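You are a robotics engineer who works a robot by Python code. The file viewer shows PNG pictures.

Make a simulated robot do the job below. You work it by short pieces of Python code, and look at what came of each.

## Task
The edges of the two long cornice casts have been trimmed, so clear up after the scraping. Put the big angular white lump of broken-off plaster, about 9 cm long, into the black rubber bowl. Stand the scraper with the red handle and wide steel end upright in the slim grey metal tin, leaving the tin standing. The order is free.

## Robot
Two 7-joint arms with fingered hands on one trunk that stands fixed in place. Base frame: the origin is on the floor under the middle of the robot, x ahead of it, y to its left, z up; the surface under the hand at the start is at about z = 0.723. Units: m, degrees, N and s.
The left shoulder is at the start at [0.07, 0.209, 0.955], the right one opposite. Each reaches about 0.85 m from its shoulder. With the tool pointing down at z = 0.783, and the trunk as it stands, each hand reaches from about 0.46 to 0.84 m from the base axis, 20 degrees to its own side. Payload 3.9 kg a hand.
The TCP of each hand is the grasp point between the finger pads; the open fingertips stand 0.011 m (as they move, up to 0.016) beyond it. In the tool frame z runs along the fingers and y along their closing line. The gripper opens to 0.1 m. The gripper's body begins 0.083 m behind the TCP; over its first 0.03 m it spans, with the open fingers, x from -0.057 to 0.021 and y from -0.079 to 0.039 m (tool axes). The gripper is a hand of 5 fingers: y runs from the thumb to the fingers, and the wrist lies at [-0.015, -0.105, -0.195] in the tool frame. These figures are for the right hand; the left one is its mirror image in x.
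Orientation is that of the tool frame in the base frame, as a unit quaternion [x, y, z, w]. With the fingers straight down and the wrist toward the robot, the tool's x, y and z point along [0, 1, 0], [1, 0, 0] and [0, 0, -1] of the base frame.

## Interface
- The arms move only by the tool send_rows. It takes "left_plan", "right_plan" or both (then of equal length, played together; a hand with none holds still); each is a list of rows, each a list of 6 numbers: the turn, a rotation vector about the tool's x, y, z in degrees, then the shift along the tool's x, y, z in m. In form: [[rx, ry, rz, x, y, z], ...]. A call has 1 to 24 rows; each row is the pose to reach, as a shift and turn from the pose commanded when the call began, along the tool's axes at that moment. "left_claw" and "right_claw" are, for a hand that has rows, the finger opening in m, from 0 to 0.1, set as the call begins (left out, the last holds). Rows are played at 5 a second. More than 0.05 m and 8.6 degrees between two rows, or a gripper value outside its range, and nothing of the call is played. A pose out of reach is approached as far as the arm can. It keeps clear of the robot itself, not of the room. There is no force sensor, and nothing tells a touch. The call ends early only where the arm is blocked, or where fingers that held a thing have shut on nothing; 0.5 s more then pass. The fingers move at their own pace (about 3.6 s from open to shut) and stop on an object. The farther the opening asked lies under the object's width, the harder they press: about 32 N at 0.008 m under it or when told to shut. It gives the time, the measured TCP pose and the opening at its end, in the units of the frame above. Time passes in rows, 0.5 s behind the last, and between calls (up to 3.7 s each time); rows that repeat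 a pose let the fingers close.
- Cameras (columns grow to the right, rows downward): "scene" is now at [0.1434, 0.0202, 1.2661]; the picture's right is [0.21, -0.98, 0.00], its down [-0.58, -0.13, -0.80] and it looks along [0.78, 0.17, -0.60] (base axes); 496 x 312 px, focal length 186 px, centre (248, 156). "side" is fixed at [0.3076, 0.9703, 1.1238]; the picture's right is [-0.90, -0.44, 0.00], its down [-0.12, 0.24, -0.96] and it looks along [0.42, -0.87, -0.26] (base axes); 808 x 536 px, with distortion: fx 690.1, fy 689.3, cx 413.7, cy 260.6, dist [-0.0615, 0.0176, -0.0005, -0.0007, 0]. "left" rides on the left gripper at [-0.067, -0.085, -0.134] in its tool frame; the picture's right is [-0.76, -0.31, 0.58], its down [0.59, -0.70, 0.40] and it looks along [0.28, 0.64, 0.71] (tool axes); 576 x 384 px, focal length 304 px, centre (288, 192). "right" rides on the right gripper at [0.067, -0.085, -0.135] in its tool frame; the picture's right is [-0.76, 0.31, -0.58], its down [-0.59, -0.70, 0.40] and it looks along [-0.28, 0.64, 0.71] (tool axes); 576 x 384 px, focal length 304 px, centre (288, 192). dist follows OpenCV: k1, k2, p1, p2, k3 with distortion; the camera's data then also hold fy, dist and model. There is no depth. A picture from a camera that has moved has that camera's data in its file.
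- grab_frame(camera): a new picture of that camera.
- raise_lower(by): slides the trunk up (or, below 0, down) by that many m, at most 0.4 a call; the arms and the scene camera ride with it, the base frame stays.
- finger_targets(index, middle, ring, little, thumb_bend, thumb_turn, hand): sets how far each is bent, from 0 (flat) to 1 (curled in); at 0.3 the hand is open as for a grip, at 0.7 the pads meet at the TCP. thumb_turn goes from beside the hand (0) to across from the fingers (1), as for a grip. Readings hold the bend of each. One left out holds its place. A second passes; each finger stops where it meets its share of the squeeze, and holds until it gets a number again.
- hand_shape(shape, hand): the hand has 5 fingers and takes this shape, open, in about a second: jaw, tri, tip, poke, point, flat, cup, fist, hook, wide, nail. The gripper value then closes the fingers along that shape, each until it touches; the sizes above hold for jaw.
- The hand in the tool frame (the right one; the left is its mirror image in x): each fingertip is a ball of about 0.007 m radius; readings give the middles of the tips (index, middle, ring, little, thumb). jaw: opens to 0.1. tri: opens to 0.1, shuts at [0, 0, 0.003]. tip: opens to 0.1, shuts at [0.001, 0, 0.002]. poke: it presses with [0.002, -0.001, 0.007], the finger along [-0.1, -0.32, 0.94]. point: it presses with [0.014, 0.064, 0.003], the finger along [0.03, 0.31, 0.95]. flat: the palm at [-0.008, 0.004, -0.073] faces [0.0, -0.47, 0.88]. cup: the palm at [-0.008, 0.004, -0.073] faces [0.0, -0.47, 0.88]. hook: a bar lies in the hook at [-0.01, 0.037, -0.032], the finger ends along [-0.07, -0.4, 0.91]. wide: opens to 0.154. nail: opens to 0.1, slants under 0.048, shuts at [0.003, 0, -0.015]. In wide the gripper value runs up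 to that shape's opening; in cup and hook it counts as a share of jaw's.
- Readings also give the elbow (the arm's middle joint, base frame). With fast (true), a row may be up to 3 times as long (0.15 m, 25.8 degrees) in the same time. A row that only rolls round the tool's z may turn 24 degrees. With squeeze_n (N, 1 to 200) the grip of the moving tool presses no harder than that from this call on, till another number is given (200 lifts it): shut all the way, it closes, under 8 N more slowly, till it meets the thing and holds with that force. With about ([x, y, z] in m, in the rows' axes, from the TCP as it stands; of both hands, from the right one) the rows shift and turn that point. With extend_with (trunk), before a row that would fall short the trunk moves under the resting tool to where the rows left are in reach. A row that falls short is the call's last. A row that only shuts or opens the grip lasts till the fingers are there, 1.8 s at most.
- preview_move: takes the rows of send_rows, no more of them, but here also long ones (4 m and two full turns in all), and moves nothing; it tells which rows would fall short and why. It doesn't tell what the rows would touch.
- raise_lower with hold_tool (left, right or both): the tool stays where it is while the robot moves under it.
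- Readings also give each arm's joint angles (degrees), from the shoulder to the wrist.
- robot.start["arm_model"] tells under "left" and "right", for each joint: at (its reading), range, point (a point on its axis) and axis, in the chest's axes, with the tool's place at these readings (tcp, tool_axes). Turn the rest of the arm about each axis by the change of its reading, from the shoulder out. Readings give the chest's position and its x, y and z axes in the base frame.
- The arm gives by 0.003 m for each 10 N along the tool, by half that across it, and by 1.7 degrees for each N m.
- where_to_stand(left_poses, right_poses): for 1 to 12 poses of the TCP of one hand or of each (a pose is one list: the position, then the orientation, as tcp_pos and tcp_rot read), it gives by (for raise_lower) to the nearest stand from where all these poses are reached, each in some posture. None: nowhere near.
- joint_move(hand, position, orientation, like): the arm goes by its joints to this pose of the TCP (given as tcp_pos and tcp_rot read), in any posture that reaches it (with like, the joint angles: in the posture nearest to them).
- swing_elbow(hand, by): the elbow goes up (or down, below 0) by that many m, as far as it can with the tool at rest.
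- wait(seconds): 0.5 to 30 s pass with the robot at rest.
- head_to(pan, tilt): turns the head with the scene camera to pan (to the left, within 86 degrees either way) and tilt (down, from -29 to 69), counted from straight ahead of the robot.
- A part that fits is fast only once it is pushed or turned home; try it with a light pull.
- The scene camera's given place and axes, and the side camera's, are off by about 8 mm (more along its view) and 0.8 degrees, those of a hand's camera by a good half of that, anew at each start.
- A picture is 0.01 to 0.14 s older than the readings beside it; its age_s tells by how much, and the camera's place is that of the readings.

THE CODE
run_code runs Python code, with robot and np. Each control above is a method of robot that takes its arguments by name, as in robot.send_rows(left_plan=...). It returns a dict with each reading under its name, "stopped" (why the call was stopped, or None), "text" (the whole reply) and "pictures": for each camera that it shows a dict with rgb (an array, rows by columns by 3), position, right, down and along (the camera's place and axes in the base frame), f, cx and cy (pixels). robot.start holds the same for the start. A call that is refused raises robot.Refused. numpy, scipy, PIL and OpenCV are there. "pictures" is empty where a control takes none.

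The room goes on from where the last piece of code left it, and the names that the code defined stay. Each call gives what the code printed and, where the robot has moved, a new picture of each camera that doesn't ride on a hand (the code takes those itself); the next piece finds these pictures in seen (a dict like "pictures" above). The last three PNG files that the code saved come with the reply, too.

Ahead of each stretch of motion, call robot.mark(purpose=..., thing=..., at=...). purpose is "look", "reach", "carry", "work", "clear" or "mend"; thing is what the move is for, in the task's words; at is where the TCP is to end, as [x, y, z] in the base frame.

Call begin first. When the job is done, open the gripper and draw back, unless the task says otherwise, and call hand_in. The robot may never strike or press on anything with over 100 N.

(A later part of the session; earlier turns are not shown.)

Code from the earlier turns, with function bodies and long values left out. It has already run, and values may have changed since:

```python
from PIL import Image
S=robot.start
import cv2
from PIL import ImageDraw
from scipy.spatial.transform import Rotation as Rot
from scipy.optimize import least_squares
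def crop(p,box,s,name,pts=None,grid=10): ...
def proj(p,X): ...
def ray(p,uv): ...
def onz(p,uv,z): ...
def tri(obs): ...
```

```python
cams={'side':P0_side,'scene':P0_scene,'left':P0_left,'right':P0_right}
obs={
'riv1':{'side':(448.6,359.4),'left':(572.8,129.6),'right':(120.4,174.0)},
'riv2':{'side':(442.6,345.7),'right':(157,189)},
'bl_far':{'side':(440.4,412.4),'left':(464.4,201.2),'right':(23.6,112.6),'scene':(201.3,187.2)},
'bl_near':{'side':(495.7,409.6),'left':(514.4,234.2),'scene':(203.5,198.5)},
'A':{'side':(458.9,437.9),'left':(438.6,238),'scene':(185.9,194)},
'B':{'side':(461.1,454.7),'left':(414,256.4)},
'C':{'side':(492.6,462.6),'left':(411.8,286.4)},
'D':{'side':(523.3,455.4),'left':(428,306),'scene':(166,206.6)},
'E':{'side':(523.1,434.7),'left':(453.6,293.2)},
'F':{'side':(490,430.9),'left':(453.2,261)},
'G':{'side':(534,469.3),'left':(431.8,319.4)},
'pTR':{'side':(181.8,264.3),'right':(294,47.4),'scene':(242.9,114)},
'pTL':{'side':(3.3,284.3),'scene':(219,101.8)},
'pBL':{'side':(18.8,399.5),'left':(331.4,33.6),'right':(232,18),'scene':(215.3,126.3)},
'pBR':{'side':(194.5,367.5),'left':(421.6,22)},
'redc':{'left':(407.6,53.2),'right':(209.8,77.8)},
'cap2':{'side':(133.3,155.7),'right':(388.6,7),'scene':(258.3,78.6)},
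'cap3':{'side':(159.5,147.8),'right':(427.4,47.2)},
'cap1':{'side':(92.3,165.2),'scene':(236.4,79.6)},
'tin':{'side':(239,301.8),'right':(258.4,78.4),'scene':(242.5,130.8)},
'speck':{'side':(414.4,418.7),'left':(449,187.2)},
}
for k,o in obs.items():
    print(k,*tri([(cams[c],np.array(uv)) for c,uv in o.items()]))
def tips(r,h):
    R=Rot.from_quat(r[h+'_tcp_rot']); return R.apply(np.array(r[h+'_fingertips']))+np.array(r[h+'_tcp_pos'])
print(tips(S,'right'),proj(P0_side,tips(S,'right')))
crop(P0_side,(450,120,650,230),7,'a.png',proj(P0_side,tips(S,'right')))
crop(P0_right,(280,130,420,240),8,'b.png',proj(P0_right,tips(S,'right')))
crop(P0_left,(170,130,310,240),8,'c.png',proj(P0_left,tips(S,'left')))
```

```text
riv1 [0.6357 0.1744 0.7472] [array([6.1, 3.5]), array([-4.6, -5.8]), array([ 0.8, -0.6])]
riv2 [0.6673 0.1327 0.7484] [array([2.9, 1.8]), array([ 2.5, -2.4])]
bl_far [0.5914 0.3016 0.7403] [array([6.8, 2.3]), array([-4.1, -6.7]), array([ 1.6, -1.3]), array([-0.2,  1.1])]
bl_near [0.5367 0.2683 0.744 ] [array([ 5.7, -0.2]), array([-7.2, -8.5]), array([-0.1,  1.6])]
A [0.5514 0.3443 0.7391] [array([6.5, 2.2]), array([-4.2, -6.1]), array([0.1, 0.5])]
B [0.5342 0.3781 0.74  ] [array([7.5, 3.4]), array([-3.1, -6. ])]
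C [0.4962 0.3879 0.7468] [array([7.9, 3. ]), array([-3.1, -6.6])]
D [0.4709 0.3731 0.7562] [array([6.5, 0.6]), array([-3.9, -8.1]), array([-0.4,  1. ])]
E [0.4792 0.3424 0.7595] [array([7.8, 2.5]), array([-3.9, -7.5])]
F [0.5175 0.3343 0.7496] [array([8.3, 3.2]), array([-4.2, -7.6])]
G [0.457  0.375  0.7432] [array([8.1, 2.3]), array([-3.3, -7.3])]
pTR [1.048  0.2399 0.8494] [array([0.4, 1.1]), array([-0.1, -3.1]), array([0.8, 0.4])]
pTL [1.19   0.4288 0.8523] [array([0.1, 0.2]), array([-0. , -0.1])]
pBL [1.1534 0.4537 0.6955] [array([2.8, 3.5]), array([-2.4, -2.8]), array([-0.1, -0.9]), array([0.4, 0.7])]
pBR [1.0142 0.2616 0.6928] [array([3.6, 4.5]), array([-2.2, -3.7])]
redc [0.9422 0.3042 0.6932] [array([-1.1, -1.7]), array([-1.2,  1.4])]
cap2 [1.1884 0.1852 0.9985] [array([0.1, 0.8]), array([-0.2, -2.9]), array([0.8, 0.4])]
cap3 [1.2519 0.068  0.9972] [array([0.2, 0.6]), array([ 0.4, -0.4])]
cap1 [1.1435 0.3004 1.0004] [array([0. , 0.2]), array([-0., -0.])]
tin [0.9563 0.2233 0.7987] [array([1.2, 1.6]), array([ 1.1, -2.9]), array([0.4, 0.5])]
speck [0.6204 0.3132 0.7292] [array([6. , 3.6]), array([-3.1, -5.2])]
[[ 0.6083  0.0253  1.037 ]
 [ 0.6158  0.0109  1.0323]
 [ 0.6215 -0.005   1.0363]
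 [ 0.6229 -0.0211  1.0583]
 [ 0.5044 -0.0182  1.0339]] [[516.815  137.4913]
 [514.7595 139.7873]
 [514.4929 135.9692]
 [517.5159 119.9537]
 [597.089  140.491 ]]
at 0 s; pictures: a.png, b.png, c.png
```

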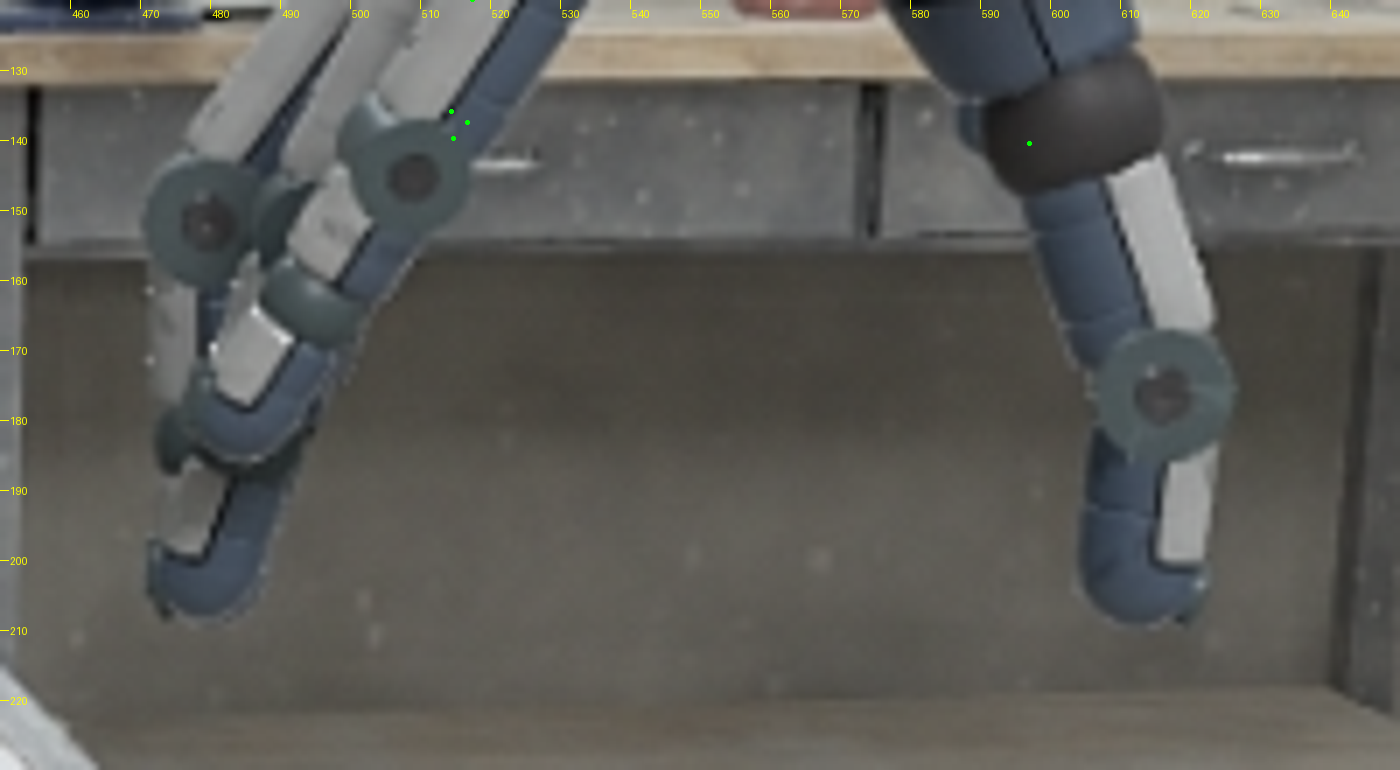

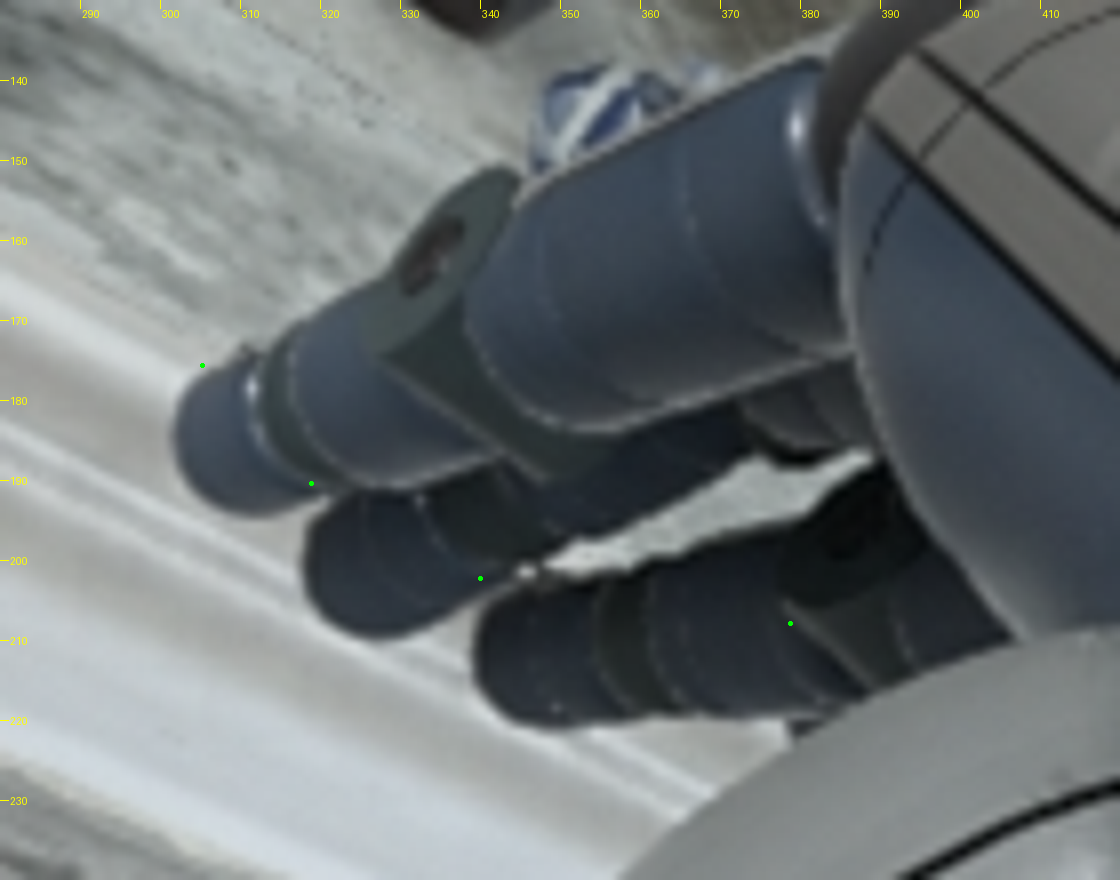

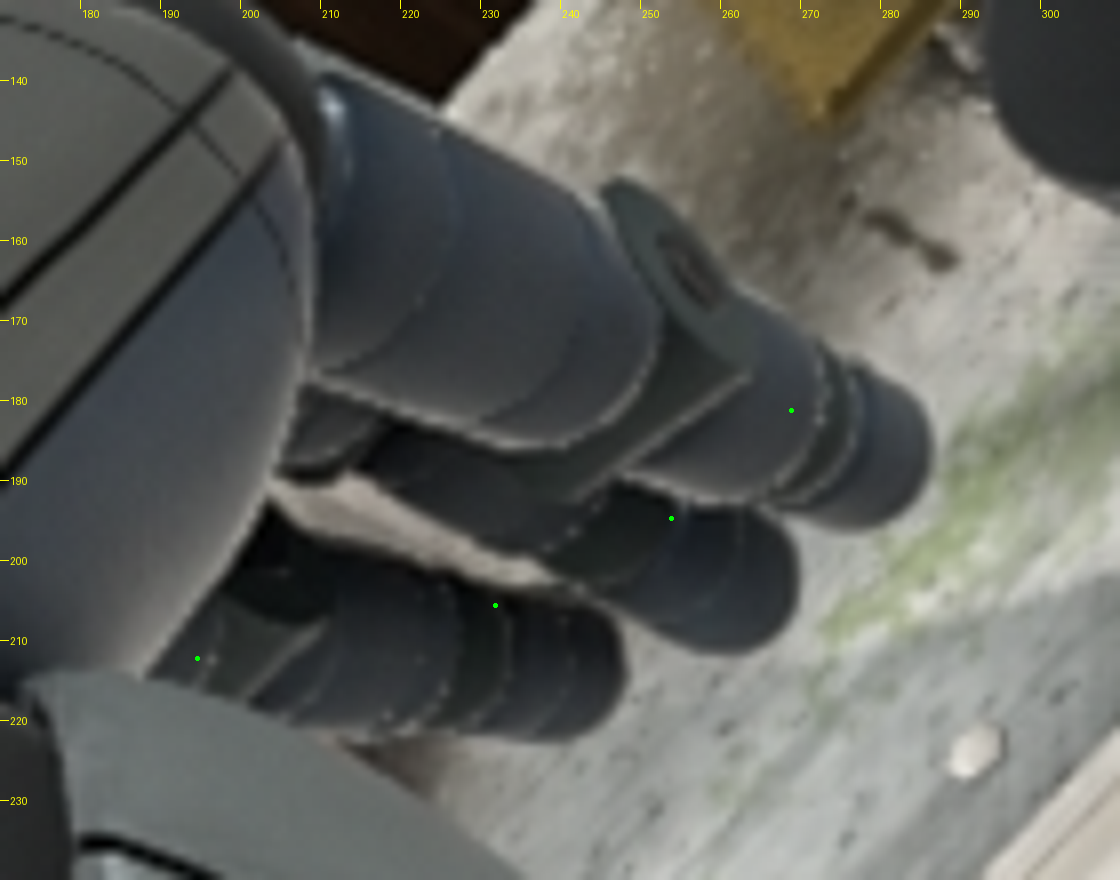

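```python
pics={'side':('side',P0_side),'scene':('scene',P0_scene),'left':('left',P0_left),'right':('right',P0_right)}
CN=['side','scene','left','right']
def corr(p,e):
    B=np.c_[p['right'],p['down'],p['along']]
    u,s,vt=np.linalg.svd(B);B=u@vt
    q=dict(p); q['position']=p['position']+B@e[:3]
    B2=B@Rot.from_rotvec(e[3:6]).as_matrix()
    q['right'],q['down'],q['along']=B2.T
    return q
tl,tr=tips(S,'left'),tips(S,'right')
anch=[('side',tl[4],(612.9,200.7),1.2),('side',tl[3],(485.4,178.3),1.5),
('right',tr[0],(311.3,185),1.2),('right',tr[1],(327.5,200.6),1.2),('right',tr[2],(348.5,212.1),1.2),
('left',tl[0],(276.9,186.3),1.2),('left',tl[1],(260.6,202.5),1.2),('left',tl[2],(239,213.8),1.2),
('scene',tr[4],(300.3,145.5),1.0),('scene',tl[4],(123.7,158),1.0)]
def bundle(verbose=True):
    global E,PT,C
    names=list(obs)
    X0=np.array([tri([(pics[c][1],np.array(uv)) for c,uv in obs[k].items()])[0] for k in names])
    def f(x):
        e=dict(zip(CN,x[:24].reshape(4,6))); X=x[24:].reshape(-1,3)
        cc={k:corr(p,e[c]) for k,(c,p) in pics.items()}
        r=[]
        for k,P in zip(names,X):
            for c,uv in obs[k].items(): r+=list((proj(cc[c],P)[0]-uv)/0.6)
        for c,P,uv,s in anch: r+=list((proj(cc[c],P)[0]-uv)/s)
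        for c in CN:
            g=1 if c in('side','scene') else 0.6
            r+=list(e[c][:3]/(g*np.array([.006,.006,.01])))+list(e[c][3:]/(g*np.radians(.6)))
        return np.array(r)
    s=least_squares(f,np.r_[np.zeros(24),X0.ravel()],loss='soft_l1',f_scale=2,x_scale=0.01)
    E=dict(zip(CN,s.x[:24].reshape(4,6))); PT=dict(zip(names,s.x[24:].reshape(-1,3)))
    C={k:corr(p,E[c]) for k,(c,p) in pics.items()}
    sd=np.sqrt(np.diag(np.linalg.inv(s.jac.T@s.jac)))[24:].reshape(-1,3)
    if verbose:
        for c in CN: print(c,E[c][:3],np.degrees(E[c][3:]))
        for k,d in zip(names,sd): print(k,PT[k],(d*1000).round(1),[ (proj(C[c],PT[k])[0]-uv).round(1).tolist() for c,uv in obs[k].items()])
        print([(proj(C[c],P)[0]-uv).round(1).tolist() for c,P,uv,s_ in anch])
bundle()
```

```text
side [ 0.005   0.0068 -0.0017] [0.1006 0.0913 0.0647]
scene [-0.0028  0.0022 -0.0025] [-0.2583 -0.0132  0.2261]
left [-0.0046 -0.0041  0.0059] [ 0.1287 -0.2678 -0.1479]
right [-0.004  -0.0057  0.0047] [ 0.1977 -0.1792 -0.1103]
riv1 [0.6349 0.181  0.749 ] [1.9 1.4 2.5] [[-0.1, 0.1], [0.1, -0.1], [-0.1, -0.1]]
riv2 [0.6626 0.1389 0.7488] [2.2 1.4 2.7] [[-0.4, -0.2], [-0.3, 0.3]]
bl_far [0.5905 0.307  0.7396] [1.6 1.4 2.3] [[0.4, 0.1], [-0.2, -0.2], [0.2, 0.2], [-0.5, -0.2]]
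bl_near [0.5358 0.2717 0.7393] [1.5 1.4 2.3] [[-0.0, -0.2], [-0.2, -0.0], [0.3, 0.9]]
A [0.5509 0.3486 0.7376] [1.5 1.4 2.2] [[-0.2, -0.0], [0.1, 0.5], [0.3, -0.7]]
B [0.5341 0.3831 0.7399] [1.4 1.5 2.2] [[-0.1, -0.0], [0.0, 0.1]]
C [0.4963 0.3929 0.746 ] [1.3 1.5 2.1] [[-0.0, -0.0], [0.0, 0.0]]
D [0.47   0.3783 0.7531] [1.3 1.4 2. ] [[-0.5, -0.1], [0.2, 0.4], [-0.1, 0.0]]
E [0.4796 0.3476 0.7581] [1.3 1.3 2. ] [[0.1, 0.0], [-0.0, -0.1]]
F [0.5177 0.3391 0.7489] [1.4 1.4 2.2] [[0.9, 0.3], [-0.3, -0.9]]
G [0.4574 0.3803 0.7417] [1.3 1.4 2.1] [[0.0, 0.0], [-0.0, -0.0]]
pTR [1.0389 0.242  0.8481] [4.3 2.1 3.1] [[-0.1, -0.2], [-0.2, 0.0], [0.4, 0.1]]
pTL [1.1823 0.4284 0.8487] [6.8 3.8 3.7] [[0.0, 0.0], [-0.0, -0.1]]
pBL [1.145  0.4568 0.6987] [5.3 3.1 4.2] [[0.0, 0.0], [0.2, 0.1], [0.2, -0.1], [-0.1, -0.2]]
pBR [1.0051 0.2691 0.6993] [4.6 2.5 3.9] [[0.2, 0.2], [-0.2, -0.3]]
redc [0.9404 0.3111 0.6995] [5.2 2.4 4.8] [[0.0, 0.0], [0.0, -0.0]]
cap2 [1.1767 0.1882 0.9961] [5.5 2.3 3. ] [[0.0, 0.2], [0.2, -0.2], [0.1, 0.1]]
cap3 [1.2337 0.0776 0.9966] [6.6 2.6 3.4] [[-0.1, -0.3], [-0.2, 0.2]]
cap1 [1.136  0.3    0.9966] [5.9 3.6 2.9] [[0.0, 0.0], [-0.0, -0.1]]
tin [0.9476 0.2269 0.7981] [3.7 1.9 3. ] [[0.1, 0.1], [0.2, -0.2], [-0.2, 0.2]]
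speck [0.6193 0.3185 0.7307] [1.8 1.5 2.5] [[-0.3, -0.2], [0.2, 0.4]]
[[0.8, 1.1], [-0.4, -0.8], [1.5, 0.1], [-1.0, -0.8], [-0.5, -0.2], [0.0, 1.8], [0.6, -0.8], [-0.6, -1.1], [-0.3, -0.5], [-0.0, 0.4]]
at 0 s; pictures: none, as the robot has not moved
```

```python
def plane(p,a,b):
    n=np.cross(ray(p,a),ray(p,b)); n/=np.linalg.norm(n); return n,n@p['position']
L={'far_cornice_edge':{'side':[(400+45/7,320),(400+445/7,320+1190/7)],'left':[(390,100+845/5),(390+875/5,100)],'right':[(0,50+260/5),(1450/5,50+888/5)],'scene':[(140,65+1100/8),(300,65+762/8)]},
'white_far':{'side':[(400+345/7,320),(400+955/7,320+1190/7)],'left':[(390+100/5,330),(576,100+370/5)],'right':[(0,50+523/5),(985/5,230)],'scene':[(140,65+1215/8),(300,65+857/8)]},
'dark_line':{'side':[(400+385/7,320),(400+1035/7,320+1190/7)],'left':[(390+170/5,330),(576,100+440/5)],'right':[(0,50+563/5),(905/5,230)],'scene':[(140,65+1235/8),(300,65+872/8)]}}
for k,o in L.items():
    pl=[plane(C[c],*ab) for c,ab in o.items()]
    N=np.array([a for a,b in pl]);d=np.array([b for a,b in pl])
    v=np.linalg.svd(N)[2][-1]; v*=np.sign(v[0])
    X=np.linalg.lstsq(np.r_[N,[v]],np.r_[d,v@PT['riv1']],rcond=None)[0]
    print(k,v,X,N@X-d)
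def ortho(p,z,c,size,res,ang=0):
    n=int(size/res); a=(np.arange(n)+.5-n/2)*res
    ca,sa=np.cos(ang),np.sin(ang)
    U,V=np.meshgrid(-a,-a,indexing='ij')
    X=np.c_[c[0]+(ca*U-sa*V).ravel(),c[1]+(sa*U+ca*V).ravel(),np.full(n*n,z)]
    uv=(proj(p,X)-.5).reshape(n,n,2).astype(np.float32)
    return cv2.remap(p['rgb'],uv[...,0],uv[...,1],cv2.INTER_CUBIC)
Image.fromarray(np.hstack([ortho(C[c],0.745,(0.57,0.26),0.4,0.0005) for c in ['left','right']])).save('a.png')
```

```text
far_cornice_edge [ 0.5462 -0.8377  0.0053] [0.6641 0.2    0.7388] [-0.0003 -0.0009  0.0003  0.0004]
white_far [ 0.5475 -0.8368 -0.0021] [0.6079 0.1633 0.7397] [ 0.0001  0.0003 -0.0001 -0.0002]
dark_line [ 0.5492 -0.8357 -0.0042] [0.5999 0.158  0.7396] [ 0.0003  0.0003  0.0004 -0.0005]
at 0 s; pictures: a.png
```

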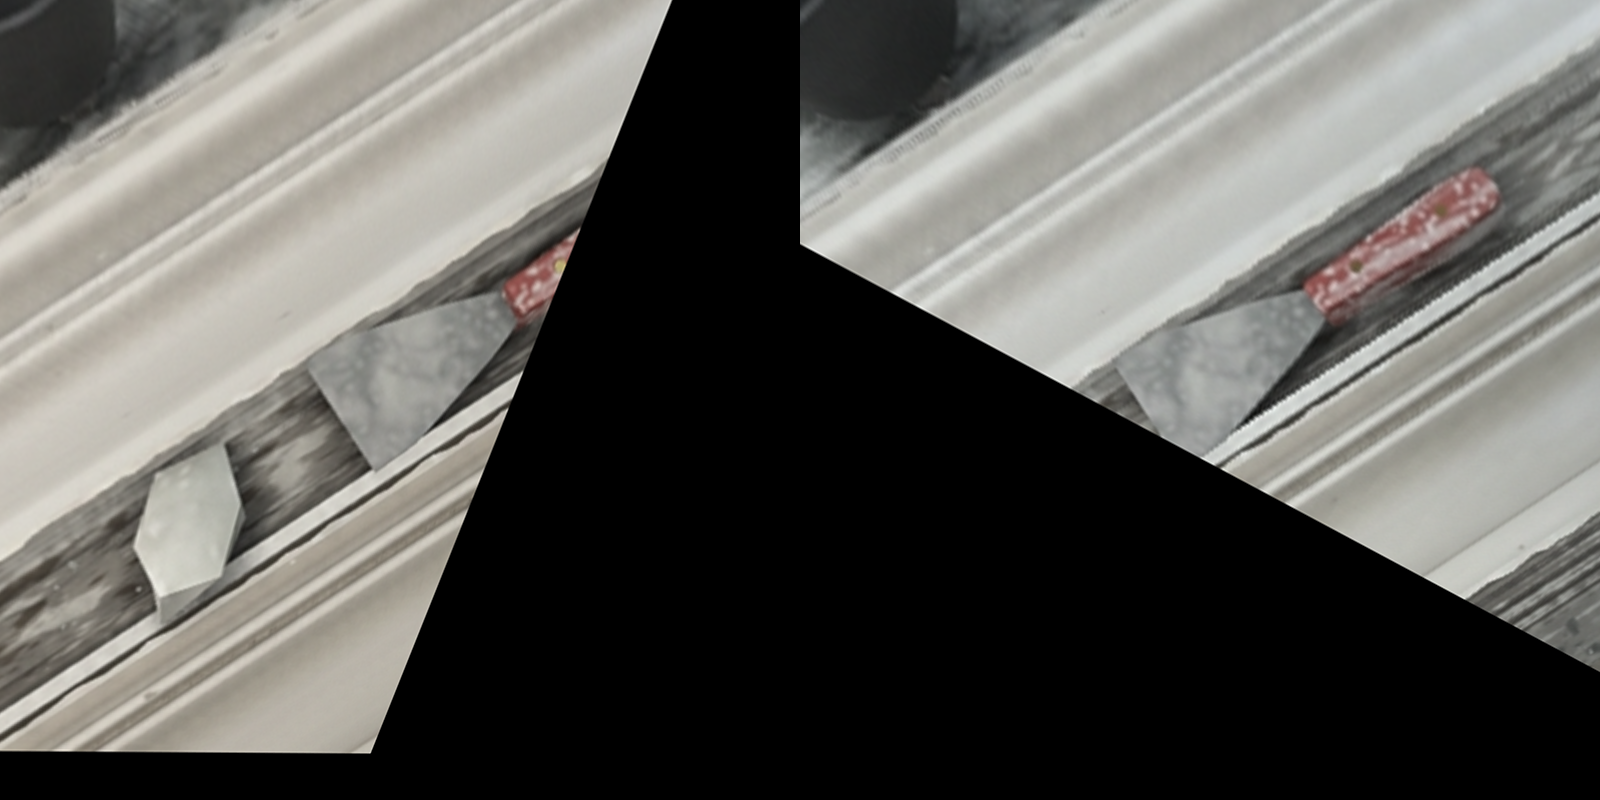

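```python
print('strip speck',tri([(C['side'],np.array((508.9,484.7))),(C['left'],np.array((418.2,304)))]))
def circ(c,r,n=36):
    a=np.linspace(0,2*np.pi,n,endpoint=False); return np.array(c)+r*np.c_[np.cos(a),np.sin(a),0*a]
t=PT['tin']
pts=np.r_[circ(t,0.036),circ([t[0],t[1],0.699],0.036)]
crop(C['side'],(200,282,280,385),12,'a.png',proj(C['side'],pts))
crop(C['right'],(215,55,285,130),14,'b.png',proj(C['right'],pts))
```

```text
strip speck (array([0.4782, 0.3946, 0.7269]), [array([-0.2, -0.1]), array([0.1, 0.1])])
at 0 s; pictures: a.png, b.png
```

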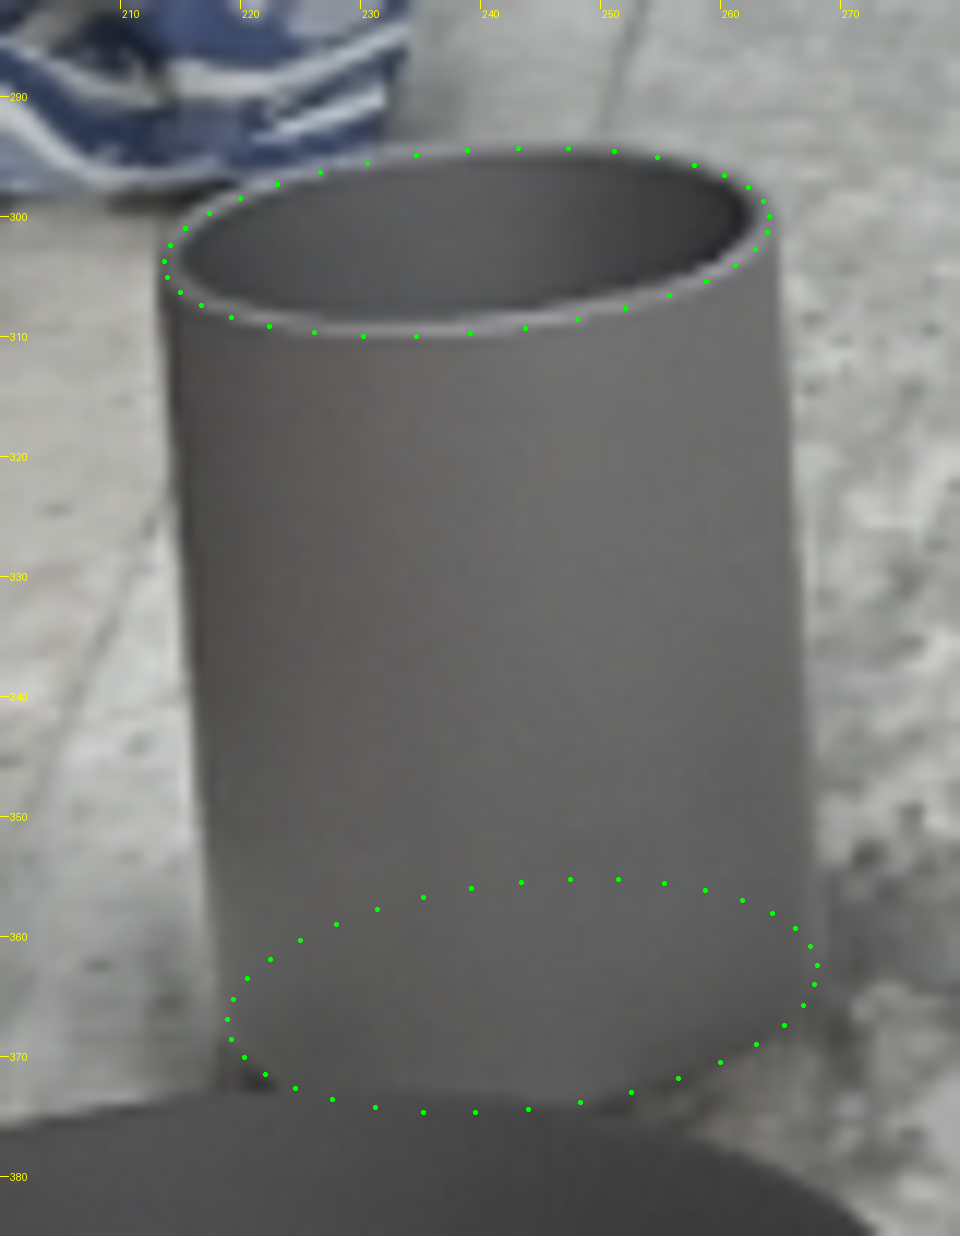

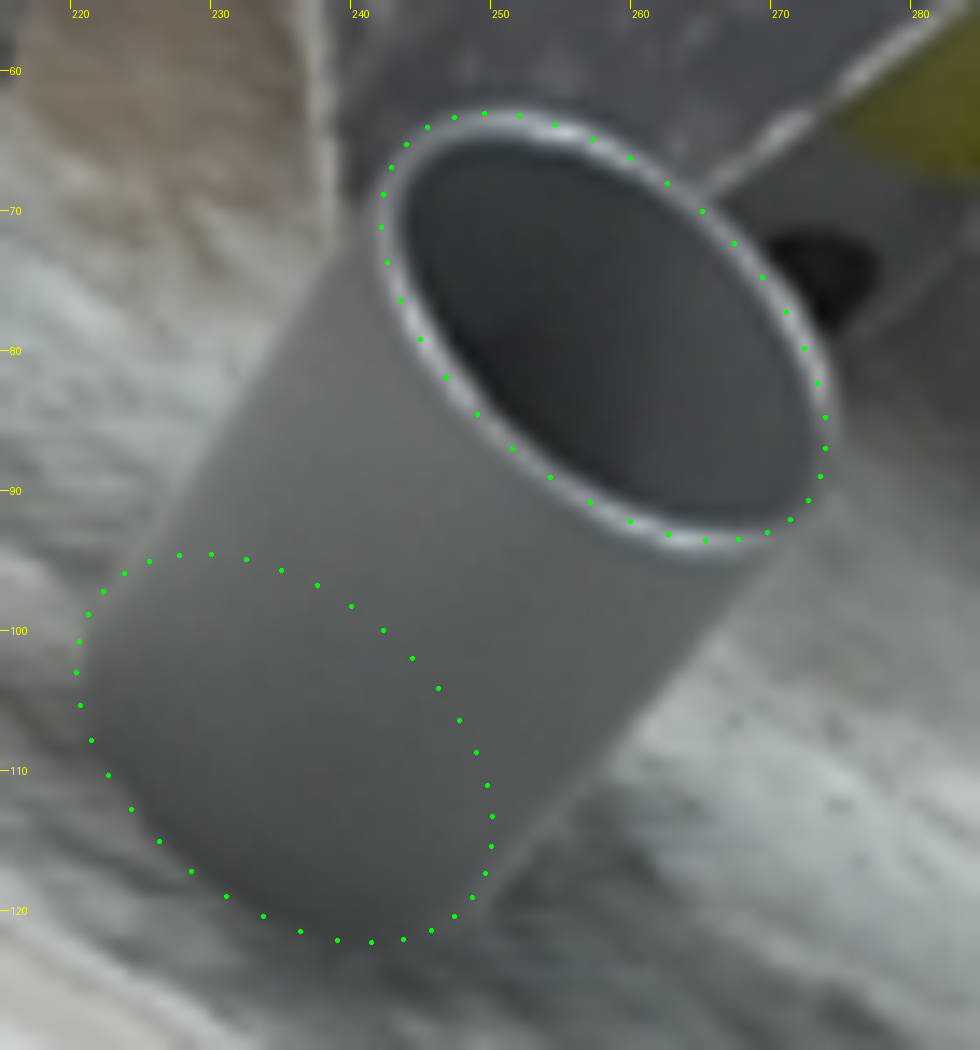

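```python
rim={'side':[(587/4,130+1120/4),(1112/4,130+1055/4),(790/4,130+1205/4),(920/4,130+971/4),(1000/4,130+1166/4),(700/4,130+1013/4),(650/4,130+1186/4),(1050/4,130+992/4)],
'left':[(240+265/5,675/5),(240+510/5,445/5),(240+609/5,545/5),(240+380/5,777/5),(240+520/5,706/5),(240+350/5,512/5),(240+575/5,470/5),(240+300/5,748/5)]}
def f(x):
    return np.array([np.linalg.norm(onz(C[c],uv,x[2])[:2]-x[:2])-x[3] for c in rim for uv in rim[c]])
s=least_squares(f,[0.77,0.44,0.78,0.065]);BW=s.x;print(BW,s.fun)
pts=np.r_[circ(BW[:3],BW[3]),circ([BW[0],BW[1],0.699],0.052)]
crop(C['side'],(135,360,290,505),6,'a.png',proj(C['side'],pts))
crop(C['left'],(280,80,385,180),8,'b.png',proj(C['left'],pts))
AM=S['arm_model']
def fk(h,q,cz=0.955,all=False):
    m=AM[h];R=np.eye(3);t=np.zeros(3);P=[]
    for a,p,q0,qi in zip(m['axis'],m['point'],m['at'],q):
        a=np.array(a)/np.linalg.norm(a);p=np.array(p)
        P.append(R@p+t+[0,0,cz])
        Ri=Rot.from_rotvec(a*np.radians(qi-q0)).as_matrix()
        t=R@(p-Ri@p)+t;R=R@Ri
    T=Rot.from_matrix(np.array(m['tool_axes']).T).as_matrix()
    out=(R@np.array(m['tcp'])+t+[0,0,cz],R@T)
    return out+(np.array(P),) if all else out
def ik(h,p,R,q0,cz=0.955,w=2e-5):
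    rg=np.array(AM[h]['range'])
    q0=np.clip(np.array(q0,float),rg[:,0]+.01,rg[:,1]-.01)
    def f(q):
        a,B=fk(h,q,cz); return np.r_[a-p,0.2*Rot.from_matrix(B@R.T).as_rotvec(),w*(q-q0)]
    s=least_squares(f,q0,bounds=(rg[:,0],rg[:,1]),x_scale=10)
    return s.x,np.linalg.norm(s.fun[:6])
rg=np.array(AM['left']['range'])
s=least_squares(lambda q:fk('left',q)[0]-[1.5,0.2,0.955],[90,0,0,20,0,0,0],bounds=(rg[:,0],rg[:,1]));print(s.x,fk('left',s.x,all=True))
for h in AM:
    a=np.array(AM[h]['axis']);print([round(np.degrees(np.arccos(a[i]@a[i+1])),1) for i in range(6)], np.array(AM[h]['tool_axes'])@a[6])
import inspect
print([m for m in dir(robot) if not m.startswith('_')])
```

```text
[0.7857 0.4651 0.7838 0.0679] [ 0.0001 -0.0001  0.0003  0.0011  0.0011  0.0001  0.0008  0.0006  0.
 -0.0009  0.0005  0.0005 -0.0011  0.0001 -0.0011 -0.0021]
[ 95.8693  -0.0788   2.5419  10.9224  14.2308  16.3066 -18.5046] (array([0.9198, 0.2035, 0.955 ]), array([[-0.0611,  0.4748,  0.878 ],
       [ 0.9916,  0.129 , -0.0007],
       [-0.1136,  0.8706, -0.4787]]), array([[0.07  , 0.1395, 0.955 ],
       [0.07  , 0.2087, 0.955 ],
       [0.156 , 0.2086, 0.9638],
       [0.3597, 0.2069, 0.955 ],
       [0.4697, 0.2072, 0.9751],
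       [0.6978, 0.2049, 0.955 ],
       [0.7521, 0.2092, 0.9628]]))
[np.float64(90.0), np.float64(90.0), np.float64(90.0), np.float64(90.0), np.float64(60.0), np.float64(60.0)] [ 0.     -0.6018 -0.7986]
[np.float64(90.0), np.float64(90.0), np.float64(90.0), np.float64(90.0), np.float64(60.0), np.float64(60.0)] [0.0001 0.6018 0.7986]
['Refused', 'start']
at 0 s; pictures: a.png, b.png
```

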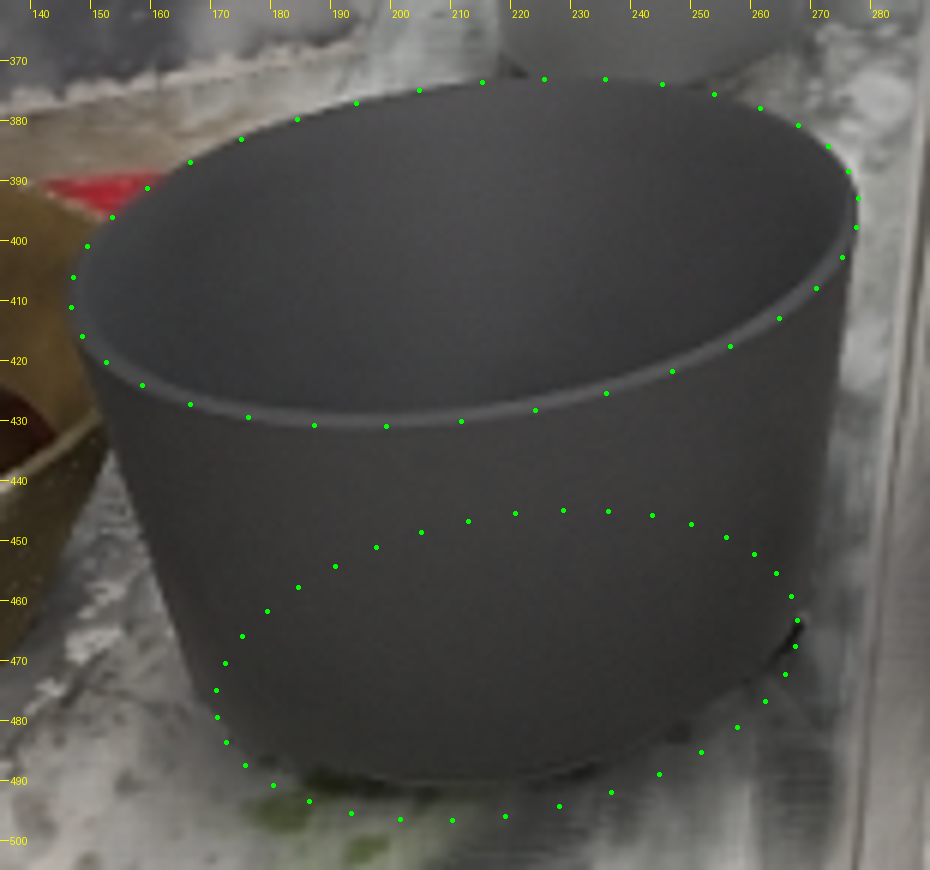

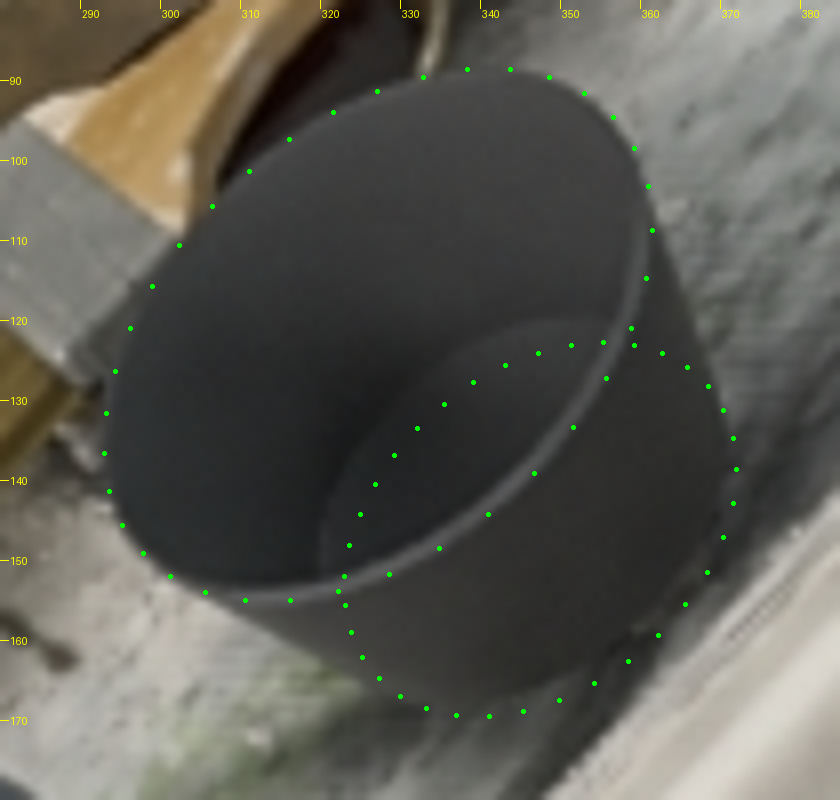

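```python
from scipy.spatial.transform import Slerp
U=np.array([0.8368,0.5475,0]);V=np.array([0.5475,-0.8368,0]);Z=np.array([0,0,1.])
def uvz(X): X=np.array(X);return np.stack([X@U,X@V,X@Z],-1)
def W(u,v,z): return u*U+v*V+z*Z
def Rdown(yaw,tilt=0):
    y=np.array([np.cos(np.radians(yaw)),np.sin(np.radians(yaw)),0]);z=-Z
    return np.c_[np.cross(y,z),y,z]@Rot.from_euler('x',-tilt,degrees=True).as_matrix()
def pose(r,h): return np.array(r[h+'_tcp_pos']),Rot.from_quat(r[h+'_tcp_rot']).as_matrix()
cmd={h:pose(S,h) for h in('left','right')}
last=S
def path(start,wps,step=0.04,ang=7.5,nmin=3,blend=0.12,n=None):
    P=np.array([start[0]]+[w[0] for w in wps]);Rs=Rot.from_matrix([start[1]]+[w[1] for w in wps])
    d=[max(np.linalg.norm(P[i+1]-P[i])/step,np.degrees((Rs[i].inv()*Rs[i+1]).magnitude())/ang,1e-3) for i in range(len(wps))]
    s=np.r_[0,np.cumsum(d)];T=s[-1];s/=T;sl=Slerp(s,Rs)
    if n is None: n=max(nmin,int(np.ceil(T+2)))
    w=np.minimum(1,np.minimum(np.arange(n)+.8,n-1-np.arange(n)+.7)/2.3);t=np.cumsum(w)/w.sum()
    out=[]
    for ti in t:
        b=max(0,min(blend,ti,1-ti));tt=np.clip(ti+np.linspace(-b,b,15),0,1)
        out.append((np.array([np.interp(tt,s,P[:,k]).mean() for k in range(3)]),sl(tt).mean().as_matrix()))
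    return out
def rows(h,ps):
    p0,R0=cmd[h]
    return [[float(a) for a in np.r_[Rot.from_matrix(R0.T@R).as_rotvec(degrees=True),R0.T@(p-p0)]] for p,R in ps]
def show(r,hs=('left','right')):
    print('t',r['t'],'stopped',r['stopped'],'chest',r.get('chest position'))
    for h in hs:
        p,R=pose(r,h)
        print(h,p,'err',(p-cmd[h][0]).round(4),Rot.from_matrix(R@cmd[h][1].T).as_rotvec(degrees=True).round(1),'w',r[h+'_gripper_width'],'q',r[h+'_joint angles'],'elbow',r[h+'_elbow'],'\n  tips',r[h+'_fingertips'],r[h+'_bend'])
def go(left=None,right=None,**kw):
    global last
    a={h+'_plan':rows(h,ps) for h,ps in(('left',left),('right',right)) if ps}
    r=robot.send_rows(**a,**kw);last=r
    for h,ps in(('left',left),('right',right)):
        if ps: cmd[h]=ps[-1]
    show(r,[h for h,ps in(('left',left),('right',right)) if ps])
    if r['stopped']: print(r['text'])
    return r
def prev(h,ps): print(robot.preview_move(**{h+'_plan':rows(h,ps)})['text'])
def grab(c): return robot.grab_frame(camera=c)['pictures'][c]
for k in 'ABCDEFG': print(k,uvz(PT[k]))
Rl=Rdown(-56.8)
print(Rdown(20,16))
def Rside(yaw):  # left hand, thumb side up
    z=np.array([np.cos(np.radians(yaw)),np.sin(np.radians(yaw)),0]);x=-Z
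    return np.c_[x,np.cross(z,x),z]
Rtin=Rot.from_euler('y',-10,degrees=True).as_matrix()@Rside(-27)
keys=[(W(.620,-.028,.80),Rl),(W(.620,-.028,.745),Rl),(W(.620,-.028,.83),Rl),(np.array([.78,.463,.84]),Rdown(20,16)),(np.array([.79,.466,.75]),Rdown(20,16)),(np.array([.76,.455,.86]),Rdown(20,16)),
 (np.array([.55,.17,1.02]),Rside(-38)),(np.array([.60,.13,1.02]),Rside(-38)),(np.array([.89,.235,1.01]),Rtin),(np.array([.893,.235,.89]),Rtin)]
q=S['left_joint angles'];st=cmd['left']
for k in keys:
    for p,R in path(st,[k]): q,e=ik('left',p,R,q)
    st=k;print(q.round(0),round(e,4),fk('left',q,all=True)[2][3])
prev('left',keys)
```

```text
A [0.6519 0.0099 0.7376]
B [ 0.6566 -0.0281  0.7399]
C [ 0.6305 -0.0571  0.746 ]
D [ 0.6005 -0.0592  0.7531]
E [ 0.5916 -0.0283  0.7581]
F [ 0.6189 -0.0003  0.7489]
G [ 0.5909 -0.0678  0.7417]
[[-0.342   0.9033  0.259 ]
 [ 0.9397  0.3288  0.0943]
 [ 0.      0.2756 -0.9613]]
[145.  82.  37.  96. -33. -78. -30.] 0.0 [0.1219 0.4918 0.9873]
[139.  82.  34.  96. -36. -69. -37.] 0.0 [0.1243 0.4921 0.9803]
[147.  81.  38.  95. -31. -82. -27.] 0.0 [0.1231 0.4907 0.9945]
[118.  33.  23.  45. -49. -31.  33.] 0.0 [0.3022 0.3546 1.0484]
[105.  31.  25.  37. -49. -23.  30.] 0.0 [0.3223 0.3457 0.9934]
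[128.  33.  16.  55. -52. -29.  38.] 0.0 [0.2823 0.3588 1.0826]
[170. -23.  -9. 139. -28.  76.  97.] 0.0278 [0.1452 0.1002 1.2128]
[170. -23.  -1. 129. -13.  60.  95.] 0.0125 [0.1453 0.0963 1.2111]
[112.  -5. -17.  42.  14.  33.  79.] 0.0 [0.3478 0.1936 1.0358]
[ 94.  -3. -17.  30.  15.  40.  76.] 0.0 [0.3595 0.203  0.9486]
left hand would fall short: row 7, 8, 9, 10 (row 7: joint 3, 7 at its end (1 is at the shoulder); short by 0.027 m and 6.0 degrees; another posture of the arm reaches the last pose; with extend_with the robot looks for a place from which the rows are in reach)
left fingertips at the last pose, as now bent (base frame): [[0.917, 0.284, 0.901], [0.925, 0.284, 0.885], [0.925, 0.287, 0.867], [0.907, 0.293, 0.849], [0.87, 0.182, 0.886]]
at 0 s; pictures: scene, side
```

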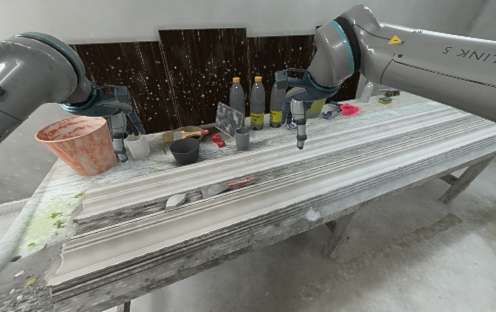

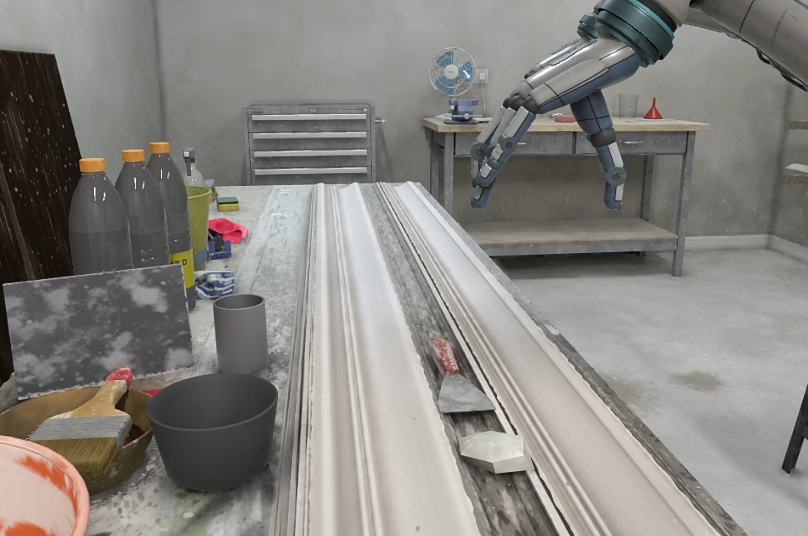

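```python
G_l=W(.620,-.028,.7455)
robot.mark(purpose='reach',thing='white lump of plaster',at=G_l.tolist())
r=robot.hand_shape(shape='tri',hand='left');show(r,['left'])
r=go(left=path(cmd['left'],[(W(.620,-.028,.84),Rdown(-50)),(W(.620,-.028,.795),Rl)],step=0.03),left_claw=0.084)
r1=r
P1_left=grab('left');P1_side=grab('side');P1_scene=grab('scene')
LP=np.array([PT[k] for k in 'ABCDEFG'])
c=corr(P1_left,E['left'])
crop(c,(200,100,576,384),4,'a.png',proj(c,np.r_[LP,tips(r,'left')]),grid=20)
c=corr(P1_side,E['side'])
crop(c,(400,300,600,500),5,'b.png',proj(c,np.r_[LP,tips(r,'left')]))
```

```text
t 0.9 stopped None chest [0.0005, -0.0002, 0.955]
left [0.4587 0.3847 1.0151] err [0. 0. 0.] [0. 0. 0.] w 0.0996 q [166.2, 80.3, 52.8, 109.3, -53.4, -118.6, 82.4] elbow [0.1036, 0.4895, 1.0197] 
  tips [[-0.0081, 0.0546, -0.0003], [0.0092, 0.057, 0.0034], [0.0239, -0.0157, -0.0352], [0.0345, -0.0143, -0.0406], [0.0004, -0.0587, 0.0038]] [0.31, 0.3, 0.9, 0.91, 0.29, 0.98]
t 4.0 stopped None chest [-0.0011, -0.0011, 0.9523]
left [0.5041 0.3636 0.7951] err [0.0006 0.0007 0.0001] [0.1 0.1 0.4] w 0.0841 q [139.0, 83.1, 43.0, 95.9, -34.3, -78.5, -29.4] elbow [0.1206, 0.4921, 0.979] 
  tips [[-0.0082, 0.0487, 0.0019], [0.0089, 0.049, 0.0044], [0.0238, -0.0169, -0.0408], [0.0341, -0.0163, -0.0473], [0.0003, -0.0504, 0.0031]] [0.37, 0.36, 0.94, 0.95, 0.36, 0.98]
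at 4 s; pictures: scene, side, a.png, b.png
```

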